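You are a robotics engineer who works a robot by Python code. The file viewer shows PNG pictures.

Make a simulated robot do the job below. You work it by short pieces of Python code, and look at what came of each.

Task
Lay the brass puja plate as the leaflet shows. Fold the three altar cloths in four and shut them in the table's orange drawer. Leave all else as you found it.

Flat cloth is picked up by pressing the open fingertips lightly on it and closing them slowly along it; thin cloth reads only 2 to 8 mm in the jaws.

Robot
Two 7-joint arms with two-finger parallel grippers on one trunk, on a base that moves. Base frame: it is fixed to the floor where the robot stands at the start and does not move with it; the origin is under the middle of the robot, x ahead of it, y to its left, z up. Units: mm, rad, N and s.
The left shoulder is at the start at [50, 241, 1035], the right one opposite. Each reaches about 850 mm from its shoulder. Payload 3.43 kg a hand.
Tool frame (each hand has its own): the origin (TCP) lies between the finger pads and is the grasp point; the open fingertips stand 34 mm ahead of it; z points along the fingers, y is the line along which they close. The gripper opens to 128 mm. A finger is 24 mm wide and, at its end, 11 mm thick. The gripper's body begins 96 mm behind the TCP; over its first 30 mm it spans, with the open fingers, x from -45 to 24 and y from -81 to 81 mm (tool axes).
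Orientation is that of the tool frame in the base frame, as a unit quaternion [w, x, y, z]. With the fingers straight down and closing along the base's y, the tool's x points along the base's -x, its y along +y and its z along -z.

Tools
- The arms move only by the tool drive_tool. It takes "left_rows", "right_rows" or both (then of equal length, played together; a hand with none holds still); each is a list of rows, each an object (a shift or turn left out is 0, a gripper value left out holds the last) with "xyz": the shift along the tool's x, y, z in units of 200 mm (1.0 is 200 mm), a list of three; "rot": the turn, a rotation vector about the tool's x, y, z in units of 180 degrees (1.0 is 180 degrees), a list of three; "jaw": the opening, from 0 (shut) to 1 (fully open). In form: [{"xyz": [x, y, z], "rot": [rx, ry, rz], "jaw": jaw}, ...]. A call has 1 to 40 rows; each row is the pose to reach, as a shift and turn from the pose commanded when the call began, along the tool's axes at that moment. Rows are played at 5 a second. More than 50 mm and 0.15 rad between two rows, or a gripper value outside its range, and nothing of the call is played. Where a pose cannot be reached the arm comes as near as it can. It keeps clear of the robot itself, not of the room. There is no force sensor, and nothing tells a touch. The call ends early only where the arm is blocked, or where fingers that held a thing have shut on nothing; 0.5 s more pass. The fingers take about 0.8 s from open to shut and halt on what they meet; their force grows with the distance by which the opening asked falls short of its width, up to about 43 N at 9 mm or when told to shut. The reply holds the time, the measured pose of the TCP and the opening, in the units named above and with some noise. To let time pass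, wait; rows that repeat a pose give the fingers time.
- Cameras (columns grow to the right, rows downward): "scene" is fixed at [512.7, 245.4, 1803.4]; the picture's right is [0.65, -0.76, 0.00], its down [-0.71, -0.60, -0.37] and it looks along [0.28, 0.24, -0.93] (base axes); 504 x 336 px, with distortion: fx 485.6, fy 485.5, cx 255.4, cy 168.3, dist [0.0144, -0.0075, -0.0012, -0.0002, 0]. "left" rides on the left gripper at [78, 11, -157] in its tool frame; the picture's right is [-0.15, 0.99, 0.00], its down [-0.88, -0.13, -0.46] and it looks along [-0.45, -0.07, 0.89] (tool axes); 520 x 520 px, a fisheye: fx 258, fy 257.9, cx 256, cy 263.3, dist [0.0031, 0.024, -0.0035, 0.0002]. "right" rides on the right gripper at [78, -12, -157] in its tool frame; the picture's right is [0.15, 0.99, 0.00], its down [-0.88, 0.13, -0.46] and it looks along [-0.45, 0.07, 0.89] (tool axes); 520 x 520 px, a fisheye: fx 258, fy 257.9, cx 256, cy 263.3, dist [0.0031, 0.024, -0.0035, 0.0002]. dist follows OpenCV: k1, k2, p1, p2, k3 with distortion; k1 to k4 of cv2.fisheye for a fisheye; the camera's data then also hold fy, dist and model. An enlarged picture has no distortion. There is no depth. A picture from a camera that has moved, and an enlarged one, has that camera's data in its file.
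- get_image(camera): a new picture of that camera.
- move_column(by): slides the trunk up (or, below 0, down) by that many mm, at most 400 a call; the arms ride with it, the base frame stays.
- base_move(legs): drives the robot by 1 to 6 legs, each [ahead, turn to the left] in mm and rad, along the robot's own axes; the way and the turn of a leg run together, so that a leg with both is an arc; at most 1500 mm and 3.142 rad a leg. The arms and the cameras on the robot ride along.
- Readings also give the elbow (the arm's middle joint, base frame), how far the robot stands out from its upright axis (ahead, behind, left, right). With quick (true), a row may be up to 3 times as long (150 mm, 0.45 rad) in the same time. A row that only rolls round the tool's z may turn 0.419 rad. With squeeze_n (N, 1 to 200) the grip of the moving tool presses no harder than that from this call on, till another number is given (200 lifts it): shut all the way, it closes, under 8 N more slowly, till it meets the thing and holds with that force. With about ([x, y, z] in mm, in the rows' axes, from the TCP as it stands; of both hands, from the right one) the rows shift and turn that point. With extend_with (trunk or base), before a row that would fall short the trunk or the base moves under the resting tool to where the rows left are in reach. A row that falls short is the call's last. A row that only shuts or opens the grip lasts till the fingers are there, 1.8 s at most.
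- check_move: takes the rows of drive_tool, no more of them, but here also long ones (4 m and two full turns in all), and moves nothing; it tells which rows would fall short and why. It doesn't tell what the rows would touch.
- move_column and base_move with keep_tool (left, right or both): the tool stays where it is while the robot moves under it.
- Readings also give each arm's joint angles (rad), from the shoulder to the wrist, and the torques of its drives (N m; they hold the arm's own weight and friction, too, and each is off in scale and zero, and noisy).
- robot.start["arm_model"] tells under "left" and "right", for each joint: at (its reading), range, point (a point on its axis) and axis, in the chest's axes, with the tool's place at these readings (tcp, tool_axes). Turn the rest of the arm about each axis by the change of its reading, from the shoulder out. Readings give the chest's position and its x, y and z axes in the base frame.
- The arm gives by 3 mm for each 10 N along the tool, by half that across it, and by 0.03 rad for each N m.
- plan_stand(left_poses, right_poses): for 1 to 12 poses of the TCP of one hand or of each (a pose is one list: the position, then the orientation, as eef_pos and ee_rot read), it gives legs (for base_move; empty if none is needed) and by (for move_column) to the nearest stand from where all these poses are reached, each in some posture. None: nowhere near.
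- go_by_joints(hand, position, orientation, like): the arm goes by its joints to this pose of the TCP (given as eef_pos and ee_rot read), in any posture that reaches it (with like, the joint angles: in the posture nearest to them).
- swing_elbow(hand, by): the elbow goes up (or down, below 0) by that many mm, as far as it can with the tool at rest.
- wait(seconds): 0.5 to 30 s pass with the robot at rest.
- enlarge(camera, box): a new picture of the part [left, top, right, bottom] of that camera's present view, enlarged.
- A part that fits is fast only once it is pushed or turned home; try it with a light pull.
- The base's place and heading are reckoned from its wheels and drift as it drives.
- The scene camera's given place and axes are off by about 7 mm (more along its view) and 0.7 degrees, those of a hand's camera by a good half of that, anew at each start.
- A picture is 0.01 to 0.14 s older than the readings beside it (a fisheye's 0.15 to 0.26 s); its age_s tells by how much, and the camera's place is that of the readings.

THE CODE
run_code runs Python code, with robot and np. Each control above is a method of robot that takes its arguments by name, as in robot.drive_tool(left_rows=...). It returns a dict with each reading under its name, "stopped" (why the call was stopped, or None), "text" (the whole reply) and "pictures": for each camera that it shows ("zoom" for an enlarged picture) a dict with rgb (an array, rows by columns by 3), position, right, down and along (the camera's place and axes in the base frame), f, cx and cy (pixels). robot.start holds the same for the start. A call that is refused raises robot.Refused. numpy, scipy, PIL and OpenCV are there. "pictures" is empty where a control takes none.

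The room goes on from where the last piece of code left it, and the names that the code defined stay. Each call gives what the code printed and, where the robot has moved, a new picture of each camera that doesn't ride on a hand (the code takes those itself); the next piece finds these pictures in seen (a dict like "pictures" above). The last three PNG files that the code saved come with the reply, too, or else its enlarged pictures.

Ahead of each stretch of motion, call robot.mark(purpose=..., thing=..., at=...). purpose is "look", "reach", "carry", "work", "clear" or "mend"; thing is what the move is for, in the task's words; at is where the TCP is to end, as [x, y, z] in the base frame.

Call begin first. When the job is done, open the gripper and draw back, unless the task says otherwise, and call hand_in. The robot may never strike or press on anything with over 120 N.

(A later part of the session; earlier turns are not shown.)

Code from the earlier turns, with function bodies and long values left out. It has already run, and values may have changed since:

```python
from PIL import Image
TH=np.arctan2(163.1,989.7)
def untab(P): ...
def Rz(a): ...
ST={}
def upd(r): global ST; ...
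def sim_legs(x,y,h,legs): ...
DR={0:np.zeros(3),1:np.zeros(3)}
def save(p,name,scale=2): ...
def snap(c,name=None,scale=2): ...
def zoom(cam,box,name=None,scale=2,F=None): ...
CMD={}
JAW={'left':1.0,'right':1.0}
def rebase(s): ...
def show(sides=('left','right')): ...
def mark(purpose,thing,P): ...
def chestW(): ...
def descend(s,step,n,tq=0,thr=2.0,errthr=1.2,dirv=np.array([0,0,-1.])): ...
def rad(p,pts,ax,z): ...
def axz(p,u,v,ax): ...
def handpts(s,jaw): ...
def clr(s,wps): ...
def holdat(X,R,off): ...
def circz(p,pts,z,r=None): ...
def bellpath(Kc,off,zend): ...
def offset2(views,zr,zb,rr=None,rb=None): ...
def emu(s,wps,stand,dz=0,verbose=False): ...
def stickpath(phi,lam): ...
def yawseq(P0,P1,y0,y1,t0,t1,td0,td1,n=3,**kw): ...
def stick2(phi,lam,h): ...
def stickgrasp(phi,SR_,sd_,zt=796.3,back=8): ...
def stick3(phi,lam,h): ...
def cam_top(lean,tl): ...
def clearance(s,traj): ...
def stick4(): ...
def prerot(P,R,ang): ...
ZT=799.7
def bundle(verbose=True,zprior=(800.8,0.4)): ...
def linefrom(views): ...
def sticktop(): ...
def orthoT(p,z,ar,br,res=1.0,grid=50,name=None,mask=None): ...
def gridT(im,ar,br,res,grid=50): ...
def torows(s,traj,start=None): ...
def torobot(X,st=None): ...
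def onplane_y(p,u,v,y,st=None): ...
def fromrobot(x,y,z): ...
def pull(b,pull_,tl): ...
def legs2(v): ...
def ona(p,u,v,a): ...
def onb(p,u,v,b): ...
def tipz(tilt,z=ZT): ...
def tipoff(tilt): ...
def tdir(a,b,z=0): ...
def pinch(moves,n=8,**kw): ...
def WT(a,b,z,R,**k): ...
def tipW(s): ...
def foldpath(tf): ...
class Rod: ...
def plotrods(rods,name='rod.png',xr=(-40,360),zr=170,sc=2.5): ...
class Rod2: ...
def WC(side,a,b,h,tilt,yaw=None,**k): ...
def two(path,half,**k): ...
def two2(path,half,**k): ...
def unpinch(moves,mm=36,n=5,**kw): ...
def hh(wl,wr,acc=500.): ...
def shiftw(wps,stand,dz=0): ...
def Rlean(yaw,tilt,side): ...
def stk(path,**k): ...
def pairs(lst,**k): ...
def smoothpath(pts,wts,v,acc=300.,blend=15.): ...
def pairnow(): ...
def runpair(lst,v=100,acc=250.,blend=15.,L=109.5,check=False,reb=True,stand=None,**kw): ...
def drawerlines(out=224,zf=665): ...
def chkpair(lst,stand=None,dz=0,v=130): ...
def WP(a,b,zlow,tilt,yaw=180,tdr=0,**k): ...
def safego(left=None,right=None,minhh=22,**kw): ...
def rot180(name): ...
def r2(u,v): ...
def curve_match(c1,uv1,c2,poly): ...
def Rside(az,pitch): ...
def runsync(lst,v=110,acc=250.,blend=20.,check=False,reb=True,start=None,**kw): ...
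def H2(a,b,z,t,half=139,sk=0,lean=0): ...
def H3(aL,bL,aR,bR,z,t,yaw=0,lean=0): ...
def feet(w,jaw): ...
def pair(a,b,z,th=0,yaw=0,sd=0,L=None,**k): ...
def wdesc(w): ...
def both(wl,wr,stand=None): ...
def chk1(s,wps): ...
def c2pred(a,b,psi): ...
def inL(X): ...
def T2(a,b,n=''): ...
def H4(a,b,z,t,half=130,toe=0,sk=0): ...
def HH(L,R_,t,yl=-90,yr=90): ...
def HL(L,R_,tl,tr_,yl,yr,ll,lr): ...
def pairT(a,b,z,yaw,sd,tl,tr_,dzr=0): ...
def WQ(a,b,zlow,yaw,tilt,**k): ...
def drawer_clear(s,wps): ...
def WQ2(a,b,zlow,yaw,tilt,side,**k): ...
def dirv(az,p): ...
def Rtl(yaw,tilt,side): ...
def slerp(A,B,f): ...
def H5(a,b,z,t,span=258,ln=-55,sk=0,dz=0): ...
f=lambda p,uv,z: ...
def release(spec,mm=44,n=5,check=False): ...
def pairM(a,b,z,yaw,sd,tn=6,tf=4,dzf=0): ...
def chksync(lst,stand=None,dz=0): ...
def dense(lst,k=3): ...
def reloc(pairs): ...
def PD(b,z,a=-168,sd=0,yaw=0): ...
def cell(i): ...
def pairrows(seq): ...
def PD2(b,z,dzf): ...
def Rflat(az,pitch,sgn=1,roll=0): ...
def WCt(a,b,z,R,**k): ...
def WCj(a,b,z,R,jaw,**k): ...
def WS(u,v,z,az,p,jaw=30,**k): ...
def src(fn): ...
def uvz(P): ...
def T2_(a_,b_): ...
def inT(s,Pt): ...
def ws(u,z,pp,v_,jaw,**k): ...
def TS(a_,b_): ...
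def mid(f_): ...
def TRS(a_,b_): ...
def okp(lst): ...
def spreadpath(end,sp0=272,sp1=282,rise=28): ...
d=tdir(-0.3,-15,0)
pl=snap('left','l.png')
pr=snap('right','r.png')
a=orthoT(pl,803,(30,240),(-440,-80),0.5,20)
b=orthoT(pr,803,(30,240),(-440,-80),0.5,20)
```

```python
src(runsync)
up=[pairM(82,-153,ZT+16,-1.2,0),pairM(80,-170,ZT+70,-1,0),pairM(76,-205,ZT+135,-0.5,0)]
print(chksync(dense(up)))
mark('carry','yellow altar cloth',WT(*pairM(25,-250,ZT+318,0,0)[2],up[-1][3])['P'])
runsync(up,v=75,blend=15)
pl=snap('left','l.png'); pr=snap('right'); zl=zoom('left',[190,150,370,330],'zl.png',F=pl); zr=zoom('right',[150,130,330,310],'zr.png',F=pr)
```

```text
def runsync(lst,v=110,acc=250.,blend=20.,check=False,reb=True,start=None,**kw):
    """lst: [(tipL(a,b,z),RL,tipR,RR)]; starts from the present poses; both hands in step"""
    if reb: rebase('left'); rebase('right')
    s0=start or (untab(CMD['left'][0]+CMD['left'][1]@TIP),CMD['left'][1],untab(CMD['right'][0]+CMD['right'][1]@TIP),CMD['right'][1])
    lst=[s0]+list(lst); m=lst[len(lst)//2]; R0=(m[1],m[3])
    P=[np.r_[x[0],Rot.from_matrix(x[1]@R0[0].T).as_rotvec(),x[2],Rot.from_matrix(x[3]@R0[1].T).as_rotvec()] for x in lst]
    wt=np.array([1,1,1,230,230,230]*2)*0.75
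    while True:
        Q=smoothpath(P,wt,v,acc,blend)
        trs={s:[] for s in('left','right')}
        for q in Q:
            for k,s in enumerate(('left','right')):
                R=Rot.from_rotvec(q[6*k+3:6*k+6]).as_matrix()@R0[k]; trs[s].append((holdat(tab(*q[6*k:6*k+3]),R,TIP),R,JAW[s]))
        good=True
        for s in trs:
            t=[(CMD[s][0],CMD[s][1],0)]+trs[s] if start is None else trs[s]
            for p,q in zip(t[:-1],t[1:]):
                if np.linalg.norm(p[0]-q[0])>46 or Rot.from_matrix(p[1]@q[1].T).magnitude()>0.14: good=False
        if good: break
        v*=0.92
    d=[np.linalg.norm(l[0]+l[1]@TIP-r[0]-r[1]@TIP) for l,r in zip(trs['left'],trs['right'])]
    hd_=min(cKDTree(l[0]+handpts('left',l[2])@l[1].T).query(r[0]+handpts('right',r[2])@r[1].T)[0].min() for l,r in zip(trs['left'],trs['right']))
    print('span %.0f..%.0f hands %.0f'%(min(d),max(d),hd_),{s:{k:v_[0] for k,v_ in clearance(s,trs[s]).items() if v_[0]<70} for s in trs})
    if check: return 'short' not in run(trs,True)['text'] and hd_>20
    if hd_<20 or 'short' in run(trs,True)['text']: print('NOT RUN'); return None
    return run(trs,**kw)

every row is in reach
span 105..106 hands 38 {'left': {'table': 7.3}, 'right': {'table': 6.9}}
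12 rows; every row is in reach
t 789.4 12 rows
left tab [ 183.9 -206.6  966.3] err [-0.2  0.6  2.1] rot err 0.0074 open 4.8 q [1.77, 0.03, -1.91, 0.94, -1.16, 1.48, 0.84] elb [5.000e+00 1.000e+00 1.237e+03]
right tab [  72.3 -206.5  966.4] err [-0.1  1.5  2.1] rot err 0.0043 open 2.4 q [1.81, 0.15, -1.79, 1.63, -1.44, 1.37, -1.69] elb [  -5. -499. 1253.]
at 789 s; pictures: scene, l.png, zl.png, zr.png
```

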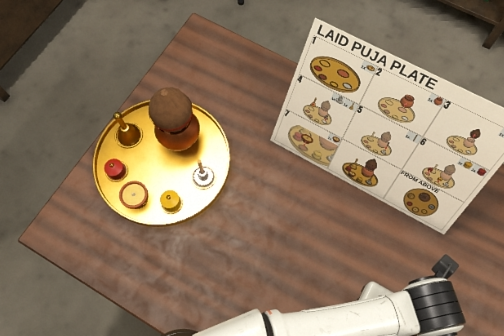

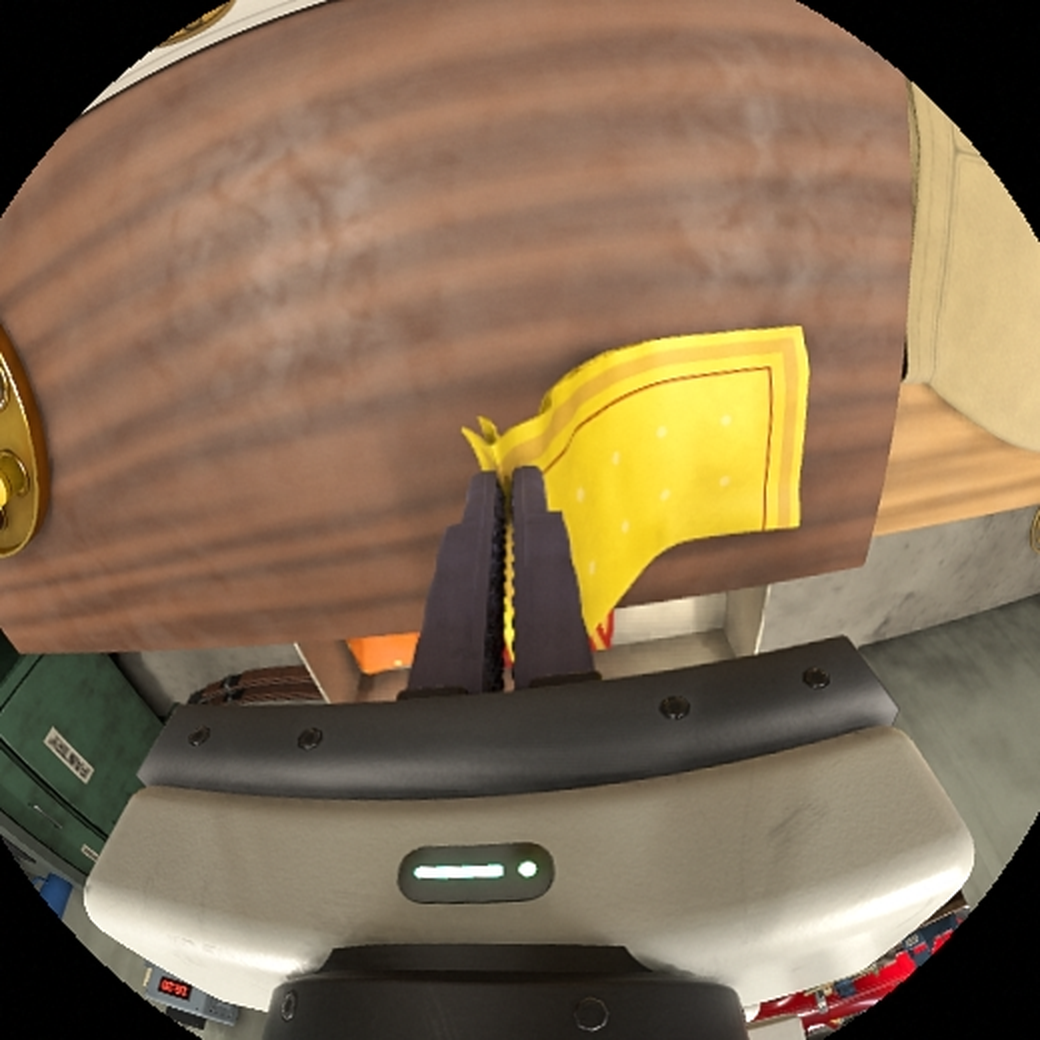

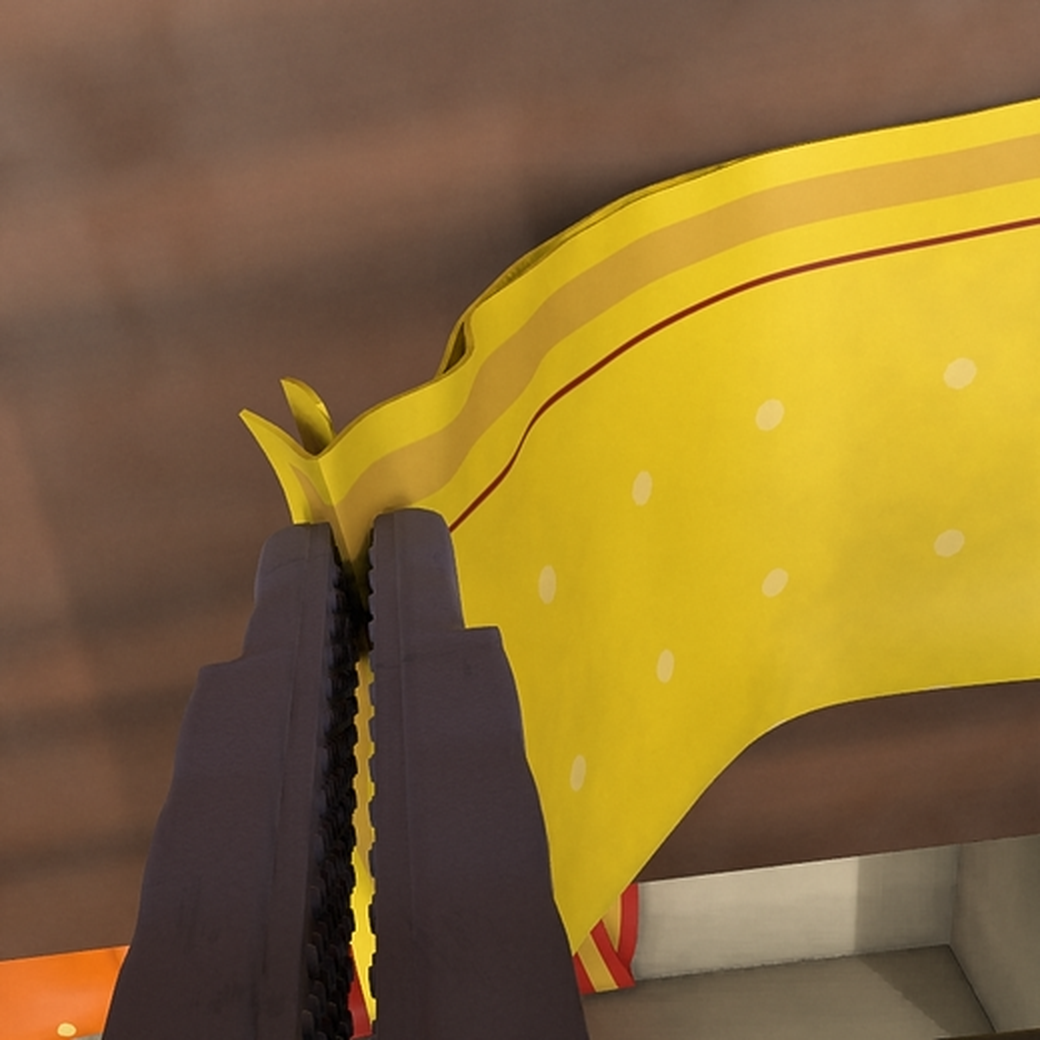

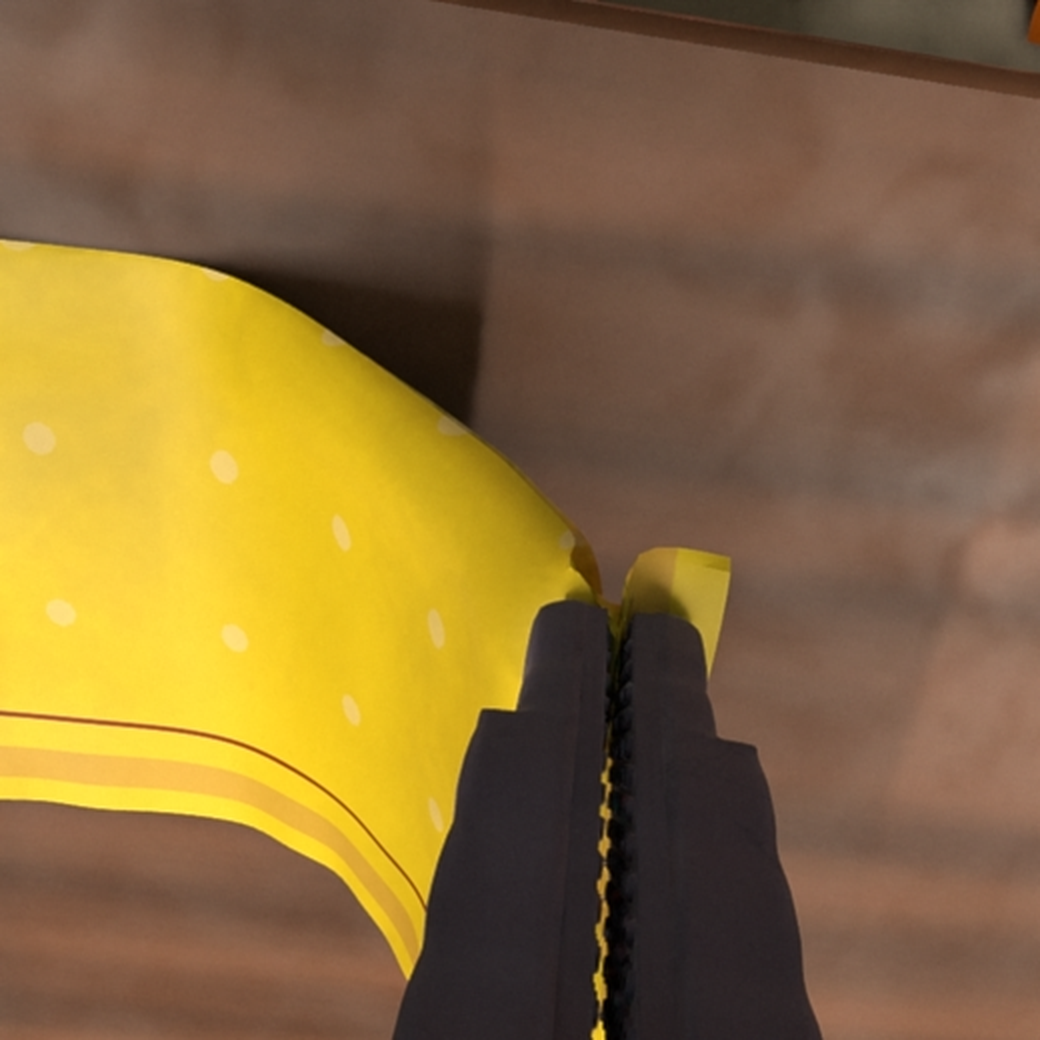

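```python
up=[pairM(68,-245,ZT+200,0,0),pairM(50,-268,ZT+272,0,0),pairM(25,-252,ZT+310,0,0)]
print(chksync(dense(up)))
runsync(up,v=90,blend=20)
pl=snap('left','l.png'); pr=snap('right'); zl=zoom('left',[215,160,335,280],'zl.png',F=pl); zr=zoom('right',[180,140,300,260],'zr.png',F=pr)
```

```text
every row is in reach
span 106..106 hands 39 {'left': {}, 'right': {}}
14 rows; every row is in reach
t 792.7 14 rows
left tab [ 132.9 -251.7 1143.5] err [ 0.1 -0.3 -0.1] rot err 0.0057 open 4.8 q [2.05, -0.06, -1.74, 0.89, -1.02, 1.76, 0.96] elb [ -26.  -26. 1323.]
right tab [  22.7 -251.4 1143.6] err [-1.2 -0.8 -0.1] rot err 0.0062 open 2.4 q [2.13, 0.31, -1.57, 1.72, -1.12, 1.64, -1.73] elb [ -51. -547. 1343.]
at 794 s; pictures: scene, l.png, zl.png, zr.png
```

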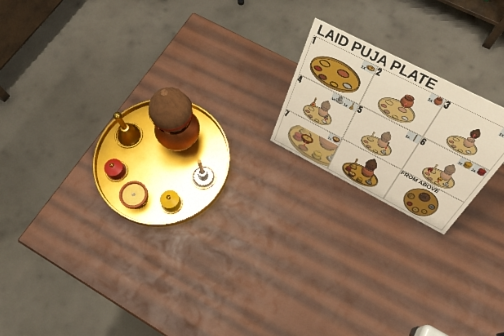

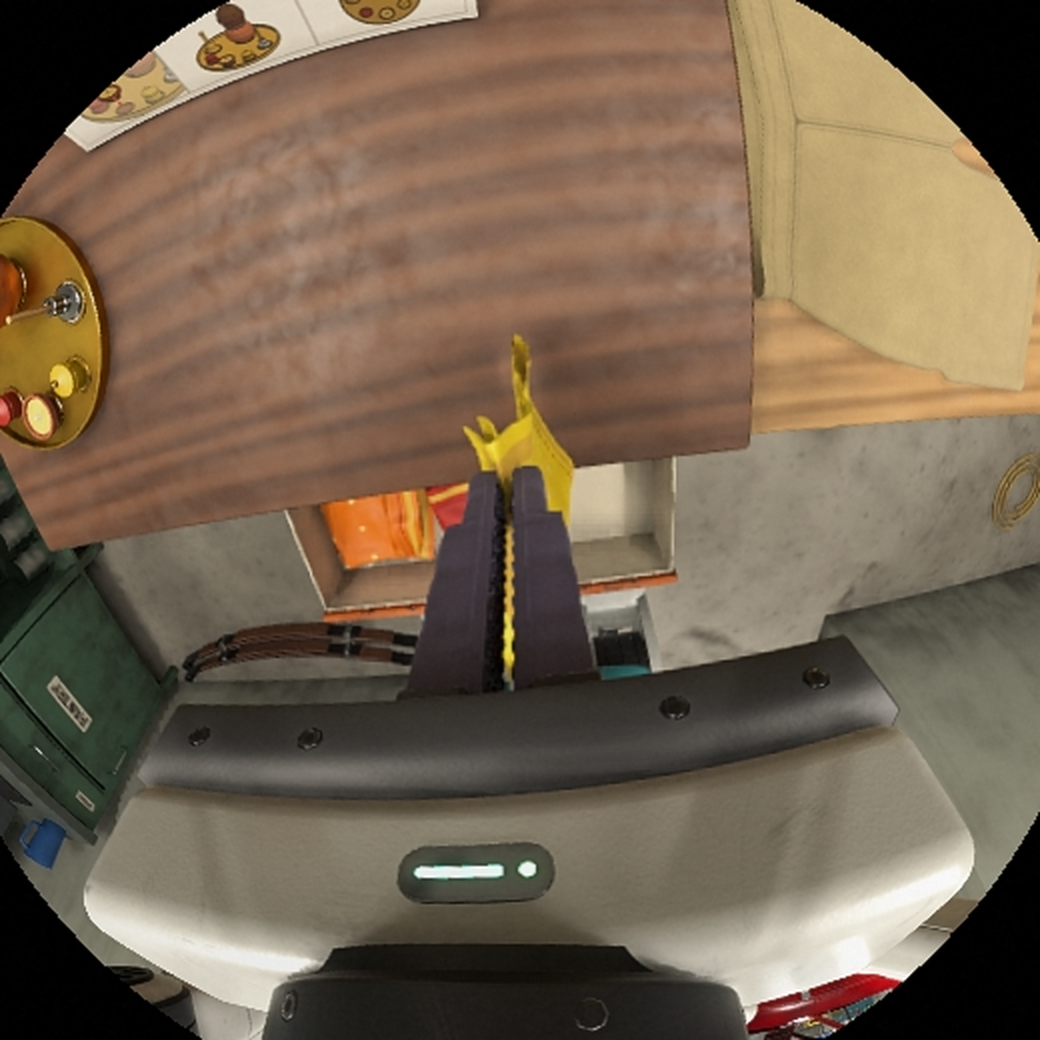

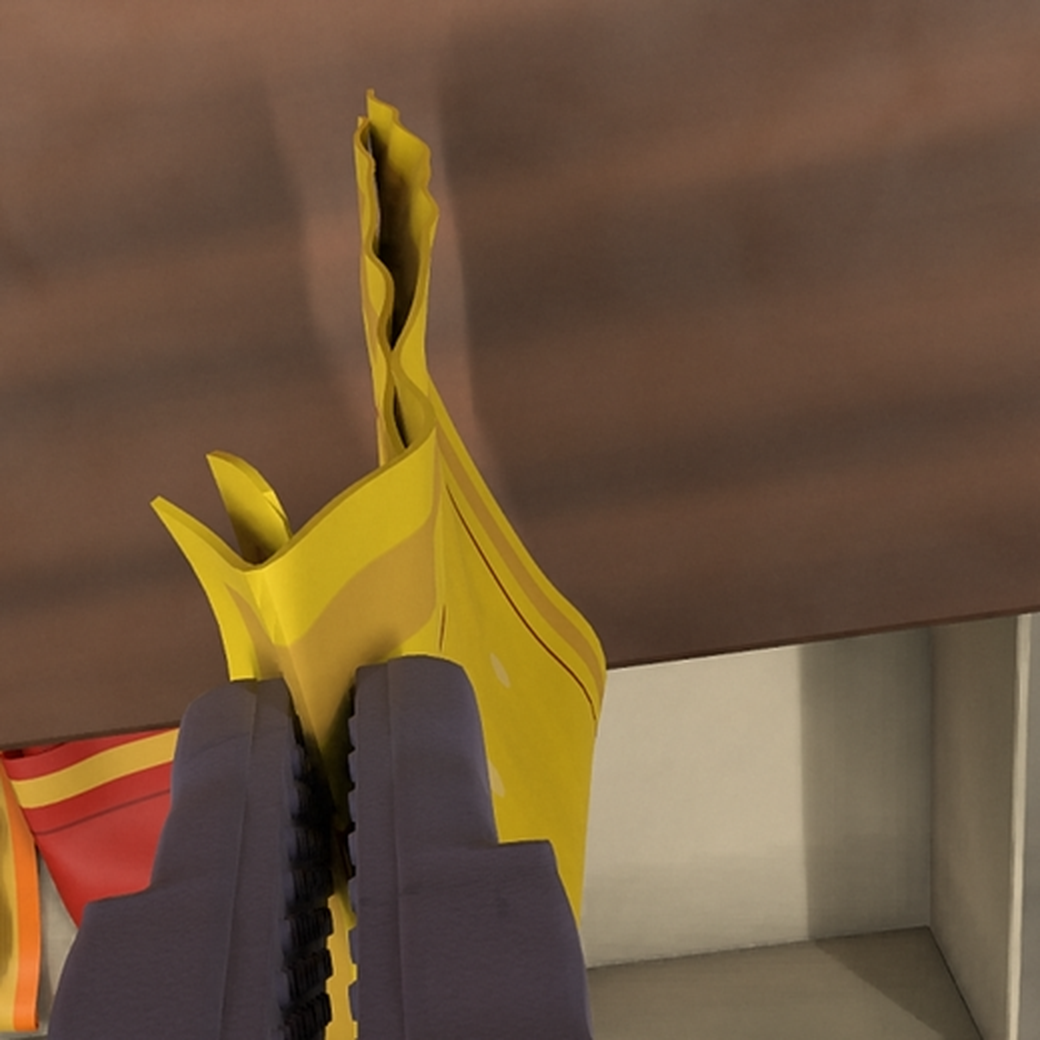

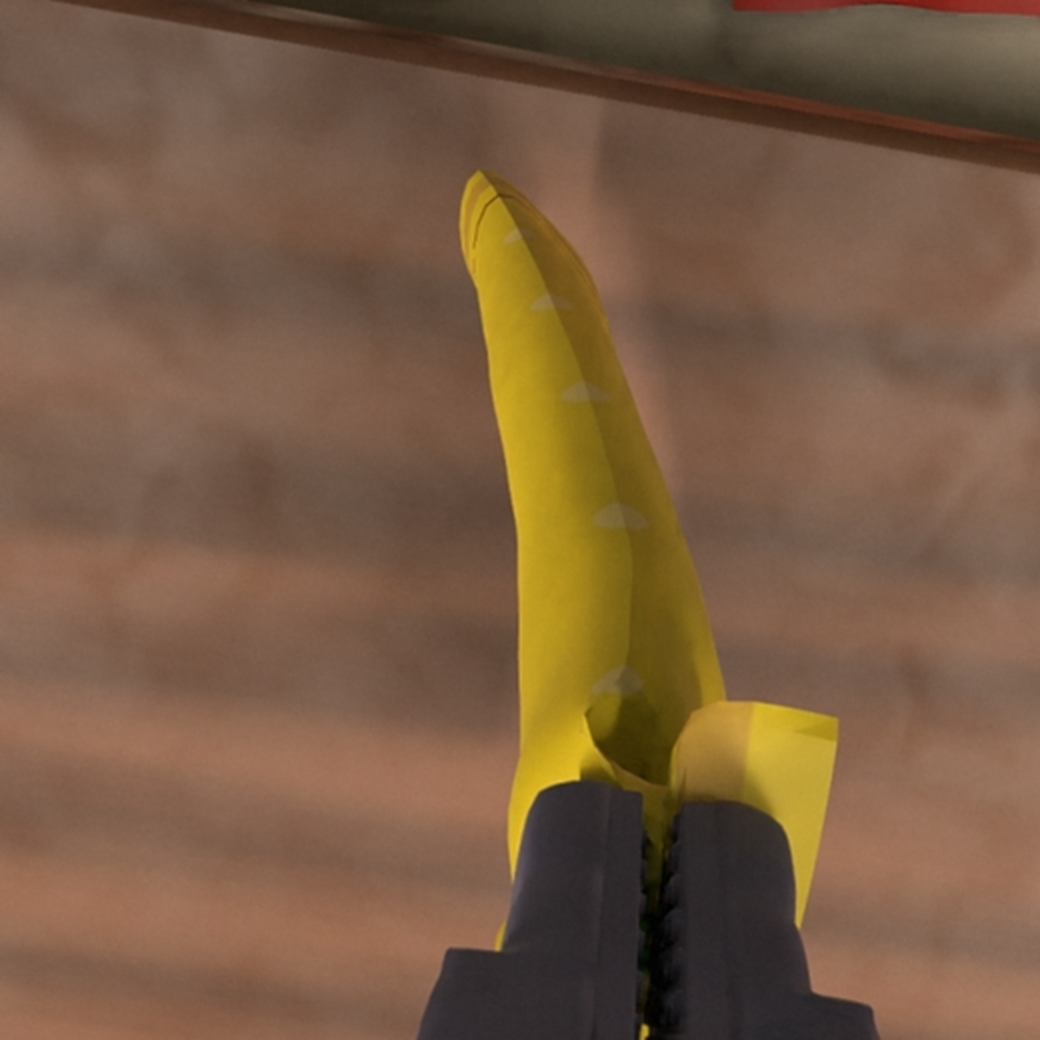

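```python
for z in (848,856): print(f(zl,(371,90),z),f(zl,(360,120),z),f(zr,(480,172),z),f(zl,(603,660),z))
print([f(zr,uv,z).tolist() for uv,z in [((515,236),885),((550,302),915),((585,393),962),((620,516),1010),((618,680),1058)]])
def PD(b,z,a=-160,sd=0,yaw=0): return pairM(a,b,z,yaw,sd,3,6)
layY=[pairM(-110,-340,1105,-15,0),PD(-225,1040,a=-150),PD(-215,935),PD(-245,897),PD(-335,880),PD(-385,832),PD(-412,785),PD(-400,762),PD(-345,710),PD(-308,680),PD(-285,682),PD(-285,860)]
for st in [(-475.5,-210,-15.7),(-475.5,-205,-19)]:
    print(st,chksync(dense(layY),st))
c0,h0=chestW(); ct=untab(c0); print(ct,np.degrees(h0-TH),sim_legs(ct[0],ct[1],h0-TH,[[-112,-0.27]]))
```

```text
[ 150.2 -262.4  848. ] [ 144.8 -259.3  848. ] [   4.6 -296.   848. ] [  16.3 -298.6  848. ]
[ 151.6 -262.4  856. ] [ 146.3 -259.4  856. ] [   3.2 -295.4  856. ] [  20.1 -297.9  856. ]
[[8.5, -285.3, 885.0], [12.7, -276.0, 915.0], [15.2, -266.8, 962.0], [18.9, -258.7, 1010.0], [23.9, -256.4, 1058.0]]
(-475.5, -210, -15.7) every row is in reach
(-475.5, -205, -19) every row is in reach
[-364.75686256 -224.95099218 1183.5       ] -0.27241979822157875 [-4.75328309e+02 -2.09396724e+02 -2.74754622e-01]
at 794 s; pictures: scene
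```

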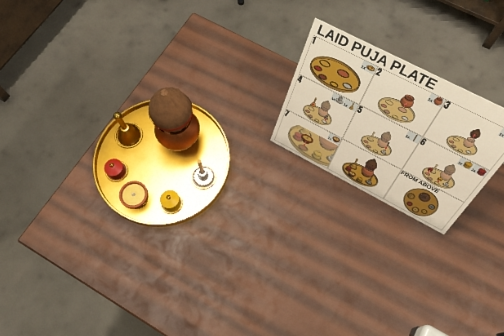

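```python
mark('carry','yellow altar cloth',WT(*pairM(-105,-340,1110,-15,0)[2],pairM(-105,-340,1110,-15,0)[3])['P'])
r=upd(robot.base_move(legs=[[-112,-0.27]])); print(r['stopped'])
STAND=14; DR[14]=DR[13].copy(); rebase('left'); rebase('right'); c1,h1=chestW(); print(untab(c1),np.degrees(h1-TH)); show()
print(tipW('left'),tipW('right'))
pl=snap('left','L.png'); pr=snap('right','R.png')
```

```text
None
[-476.2072632  -209.44782479 1183.5       ] -15.595783617840254
left tab [  -3.4 -366.7 1142.5] err [0. 0. 0.] rot err 0.0 open 4.8 q [2.05, -0.05, -1.74, 0.89, -1.02, 1.76, 0.96] elb [ -96. -103. 1323.]
right tab [-109.9 -337.3 1143.5] err [0. 0. 0.] rot err 0.0 open 2.4 q [2.13, 0.31, -1.57, 1.72, -1.12, 1.64, -1.72] elb [-257. -600. 1343.]
[  -5.53070638 -366.20160708 1108.5697258 ] [-106.66478092 -338.38212286 1109.67175668]
at 797 s; pictures: scene, L.png, R.png
```

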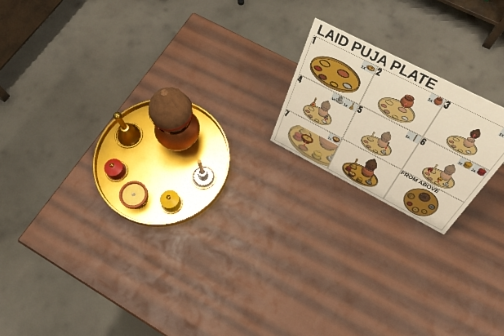

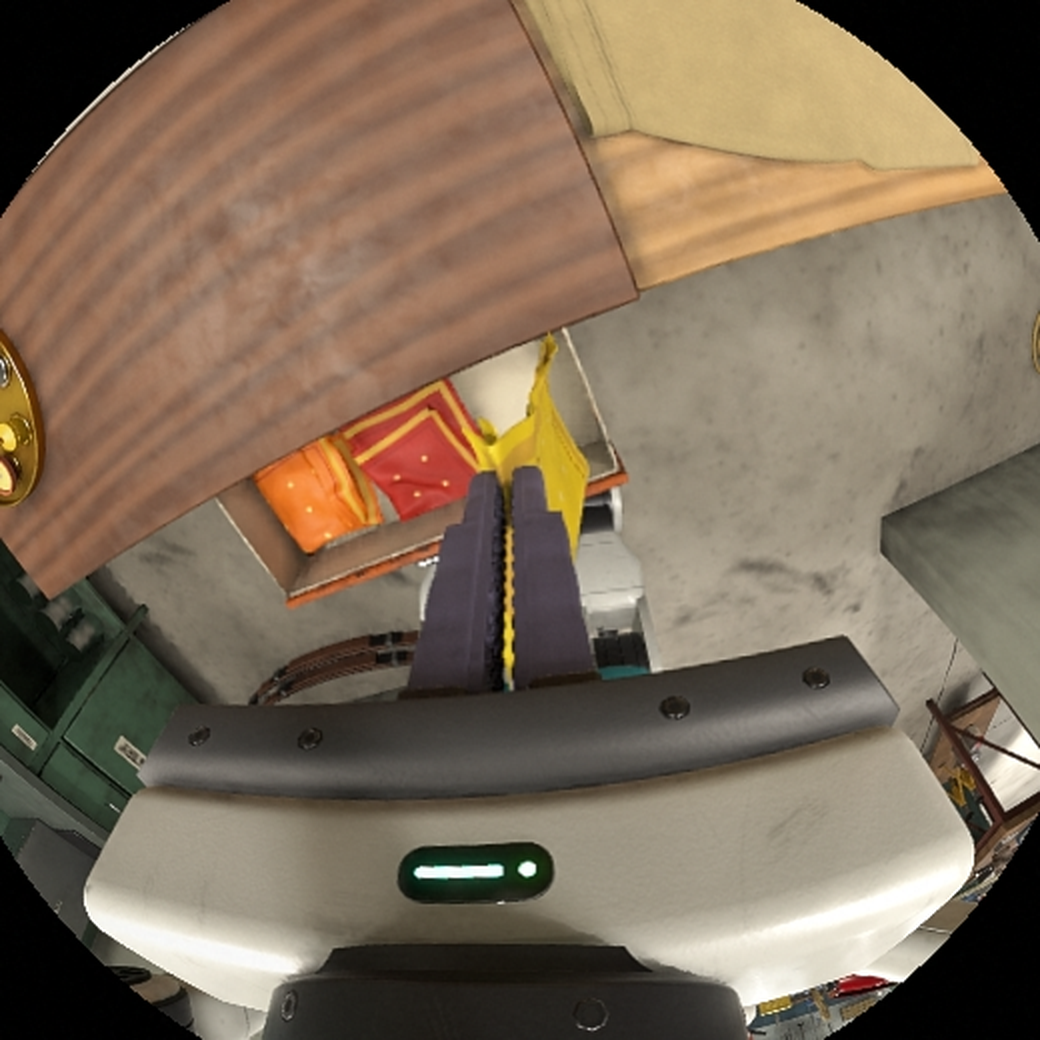

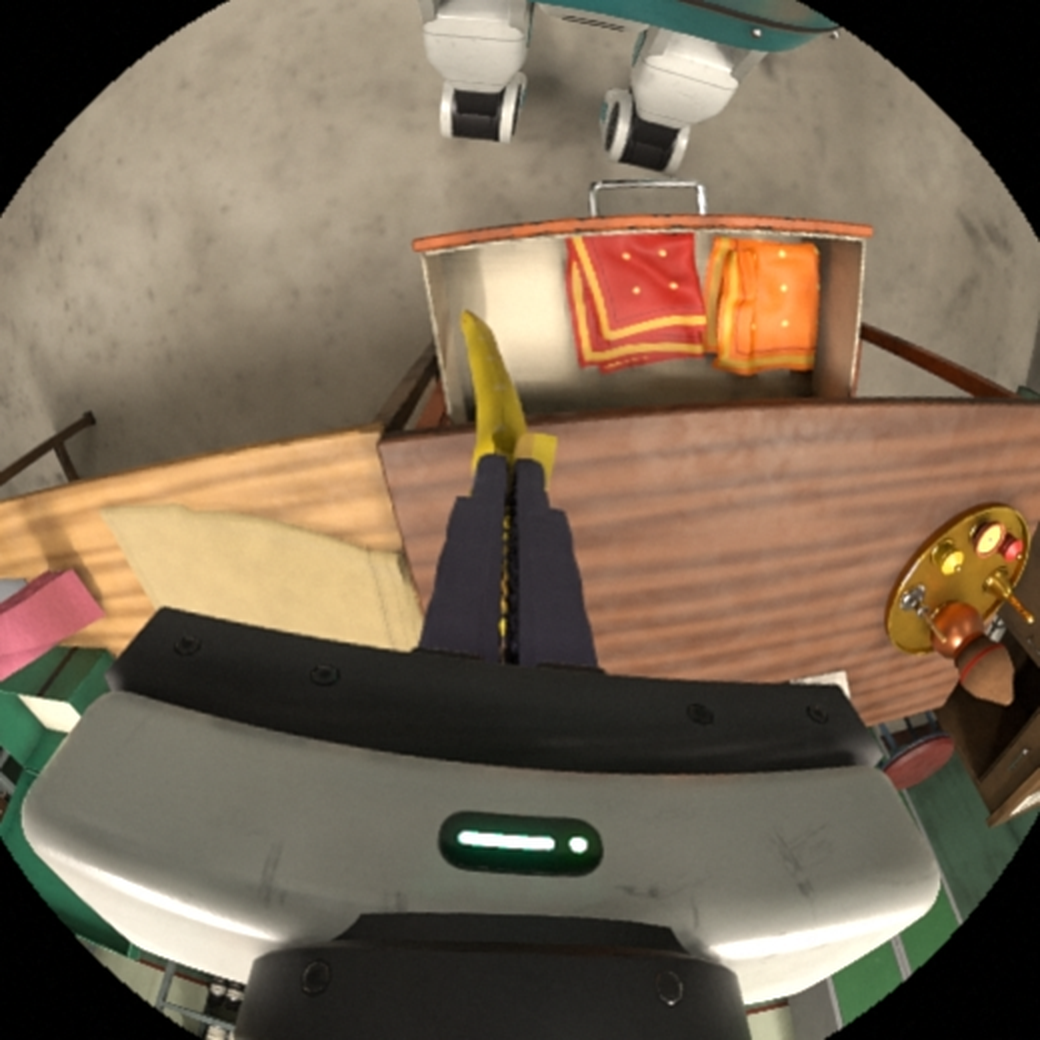

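```python
z1=zoom('right',[170,105,290,225],'z1.png',F=pr); z2=zoom('right',[345,95,455,205],'z2.png',F=pr); z3=zoom('left',[155,170,255,270],'z3.png',F=pl)
```

```text
at 798 s; pictures: z1.png, z2.png, z3.png
```

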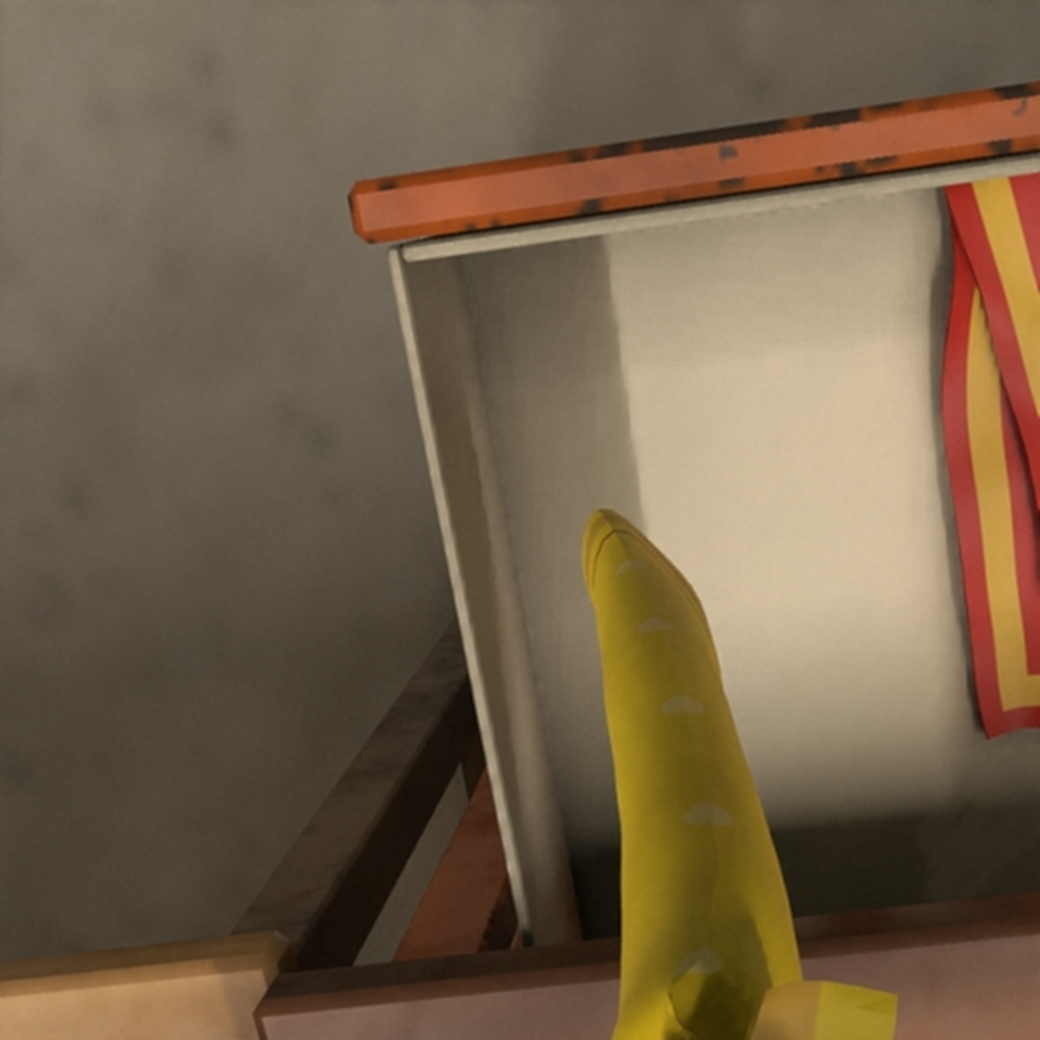

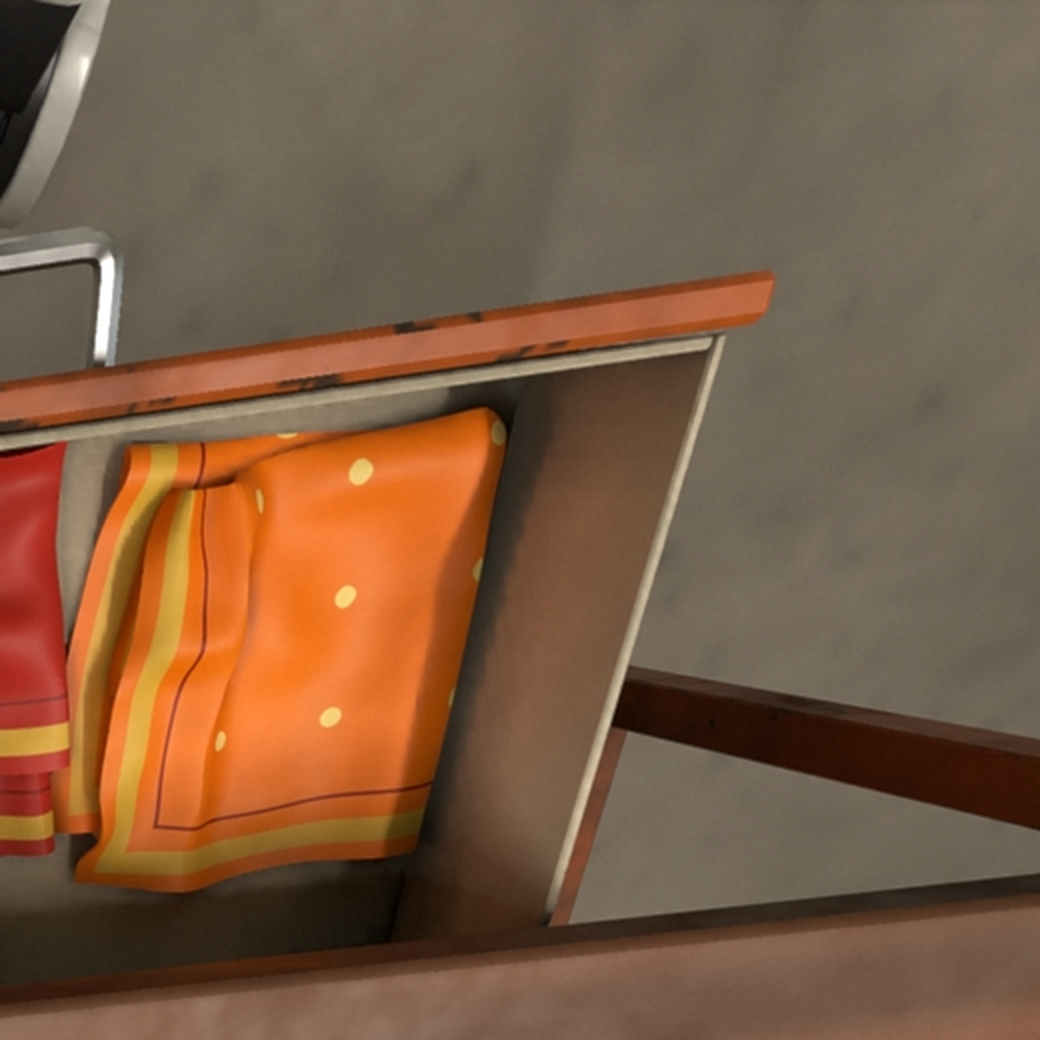

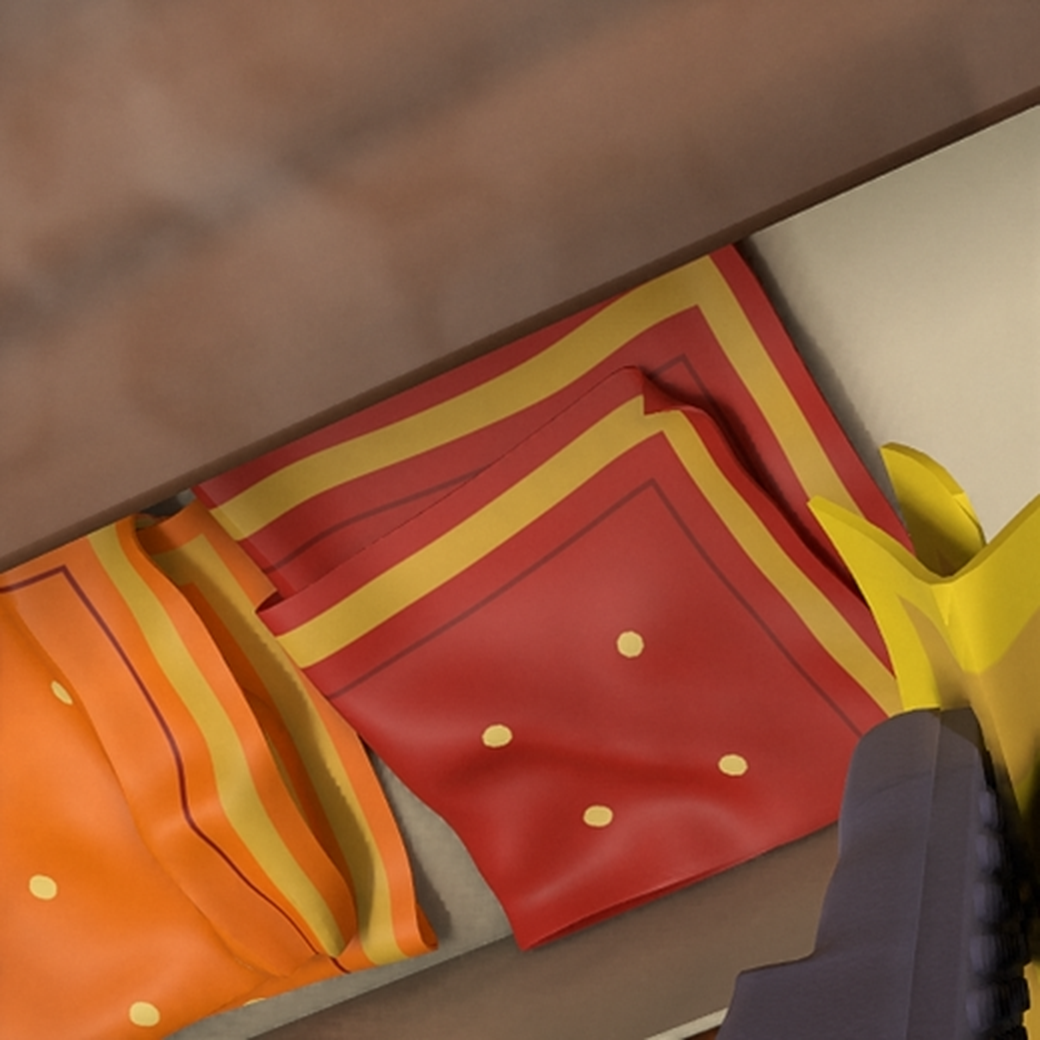

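```python
reloc([((None,(-191.2,-420.9)),(z1,(404,262)),760),((None,(-189.1,52.4)),(z2,(708,350)),760),((None,(-5.8,-501.6)),(z1,(258,1014)),798)])
zl=z3; zr=zoom('right',[275,105,365,195],'zr.png',F=pr)
print(tipW('left'),tipW('right'))
```

```text
before [-1.  -0.3 -1.3 -0.3 -1.8 -0.1]
after [ 0.4 -0.1  0.1 -0.1 -0.4  0.2] DR [-1.23888433e+01  1.69997451e+00  4.75486066e-03] change [1.29711346e+00 2.32915938e-01 8.38634024e-05]
[-474.9 -209.5 1183.5] -15.59097859882452
[  -4.17227857 -366.18337225 1108.5697258 ] [-105.3086858  -338.37236957 1109.67175668]
at 798 s; pictures: zr.png
```

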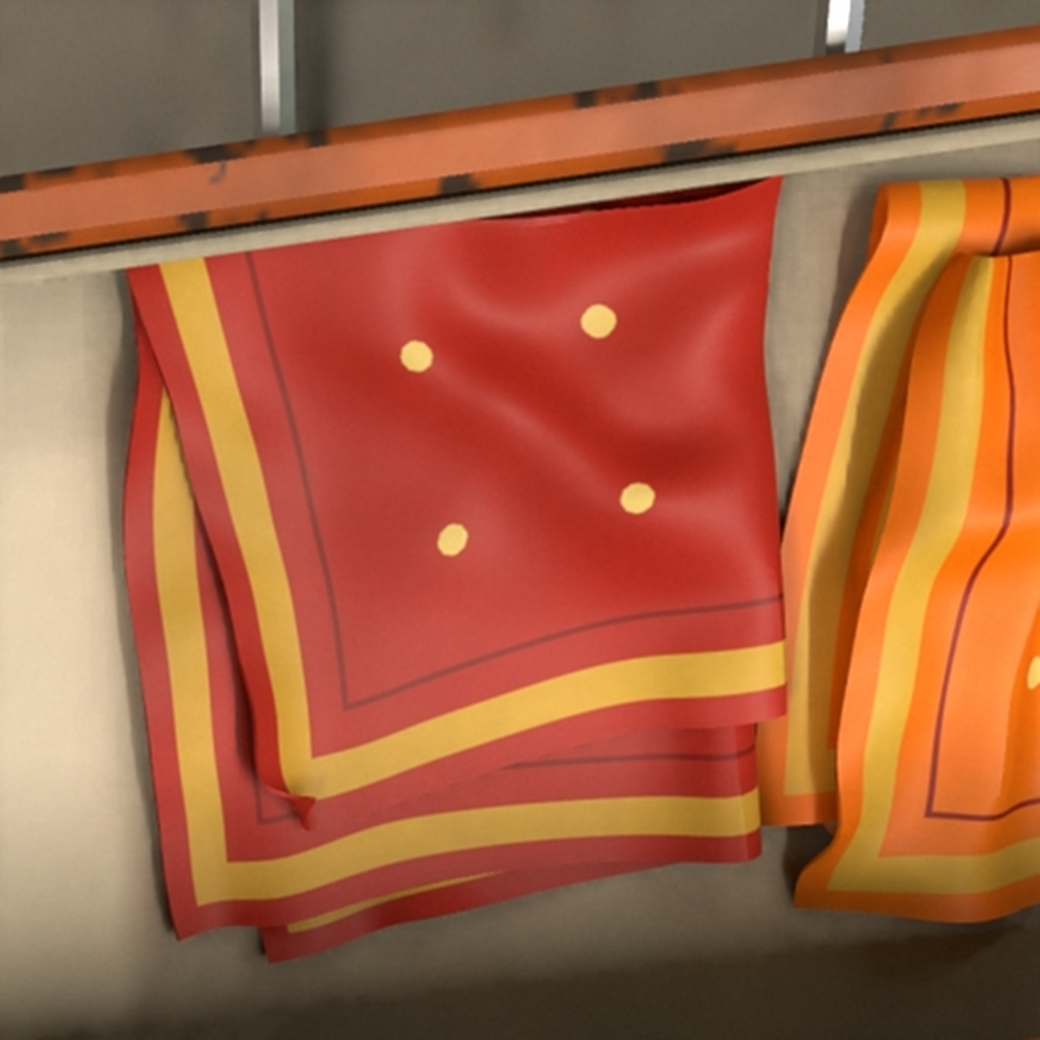

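```python
for nm,a_,b_ in [('d1',(630,644),(452,540)),('d2',(497,736),(637,497)),('d3',(733,765),(416,356)),('d4',(598,816),(598,321)),('line',(654,481),(346,707)),('ear',(646,413),(308,829)),('L3stripe',(697,306),(228,862)),('fold near',(524,949),(780,177)),('fold far',(257,609),(787,715))]:
    print(nm,T2_(a_,b_))
print('tube end',f(z1,(603,510),852))
```

```text
d1 (array([-118.8, -195.9,  671.3]), 0.0)
d2 (array([-124.5, -152.9,  682.6]), 0.0)
d3 (array([-161.4, -206.3,  676.1]), 0.0)
d4 (array([-162.9, -161.1,  669.1]), 0.0)
line (array([ -81.1, -222.8,  667.3]), 0.3)
ear (array([ -57.4, -237.3,  694.7]), 0.4)
L3stripe (array([ -44.3, -255.4,  666.9]), 0.1)
fold near (array([-187.7, -124.3,  680.9]), 0.5)
fold far (array([ -67.2, -109.7,  676.7]), 0.7)
tube end [-139.3 -369.5  852. ]
at 798 s; pictures: none, as the robot has not moved
```

```python
lay1=[PD(-215,1095,a=-150,yaw=-4),PD(-160,1030,a=-153),PD(-158,948,a=-153),PD(-190,926,a=-153),PD(-285,921,a=-154)]
print(chksync(dense(lay1)),{s:drawer_clear(s,[WT(*x[k],x[k+1]) for x in lay1]) for s,k in(('left',0),('right',2))})
mark('carry','yellow altar cloth',WT(*lay1[-1][2],lay1[-1][3])['P'])
runsync(lay1,v=90,acc=200.,blend=25)
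pl=snap('left'); pr=snap('right'); zl=zoom('left',[150,140,310,300],'zl.png',F=pl); zr=zoom('right',[200,120,360,280],'zr.png',F=pr); save(pr,'R.png',2)
```

```text
every row is in reach {'left': {'top': (123.4, 12), 'front': (201.6, 12), 'lwall': (276.2, 8), 'rwall': (198.2, 12)}, 'right': {'top': (182.5, 11), 'front': (155.9, 11), 'lwall': (277.2, 7), 'rwall': (198.9, 11)}}
span 105..106 hands 35 {'left': {}, 'right': {}}
29 rows; every row is in reach
t 804.9 29 rows
left tab [ -46.  -284.6  954.8] err [ 1.1 -0.2 -0.2] rot err 0.0046 open 4.8 q [1.84, 0.32, -1.9, 1.62, -1.21, 1.33, 1.48] elb [ -50.    3. 1257.]
right tab [-155.3 -284.8  955.5] err [-0.4 -0.3 -0.5] rot err 0.0042 open 2.4 q [1.92, 0.17, -1.85, 1.99, -1.39, 1.23, -1.67] elb [-212. -569. 1285.]
at 805 s; pictures: scene, zl.png, zr.png, R.png
```

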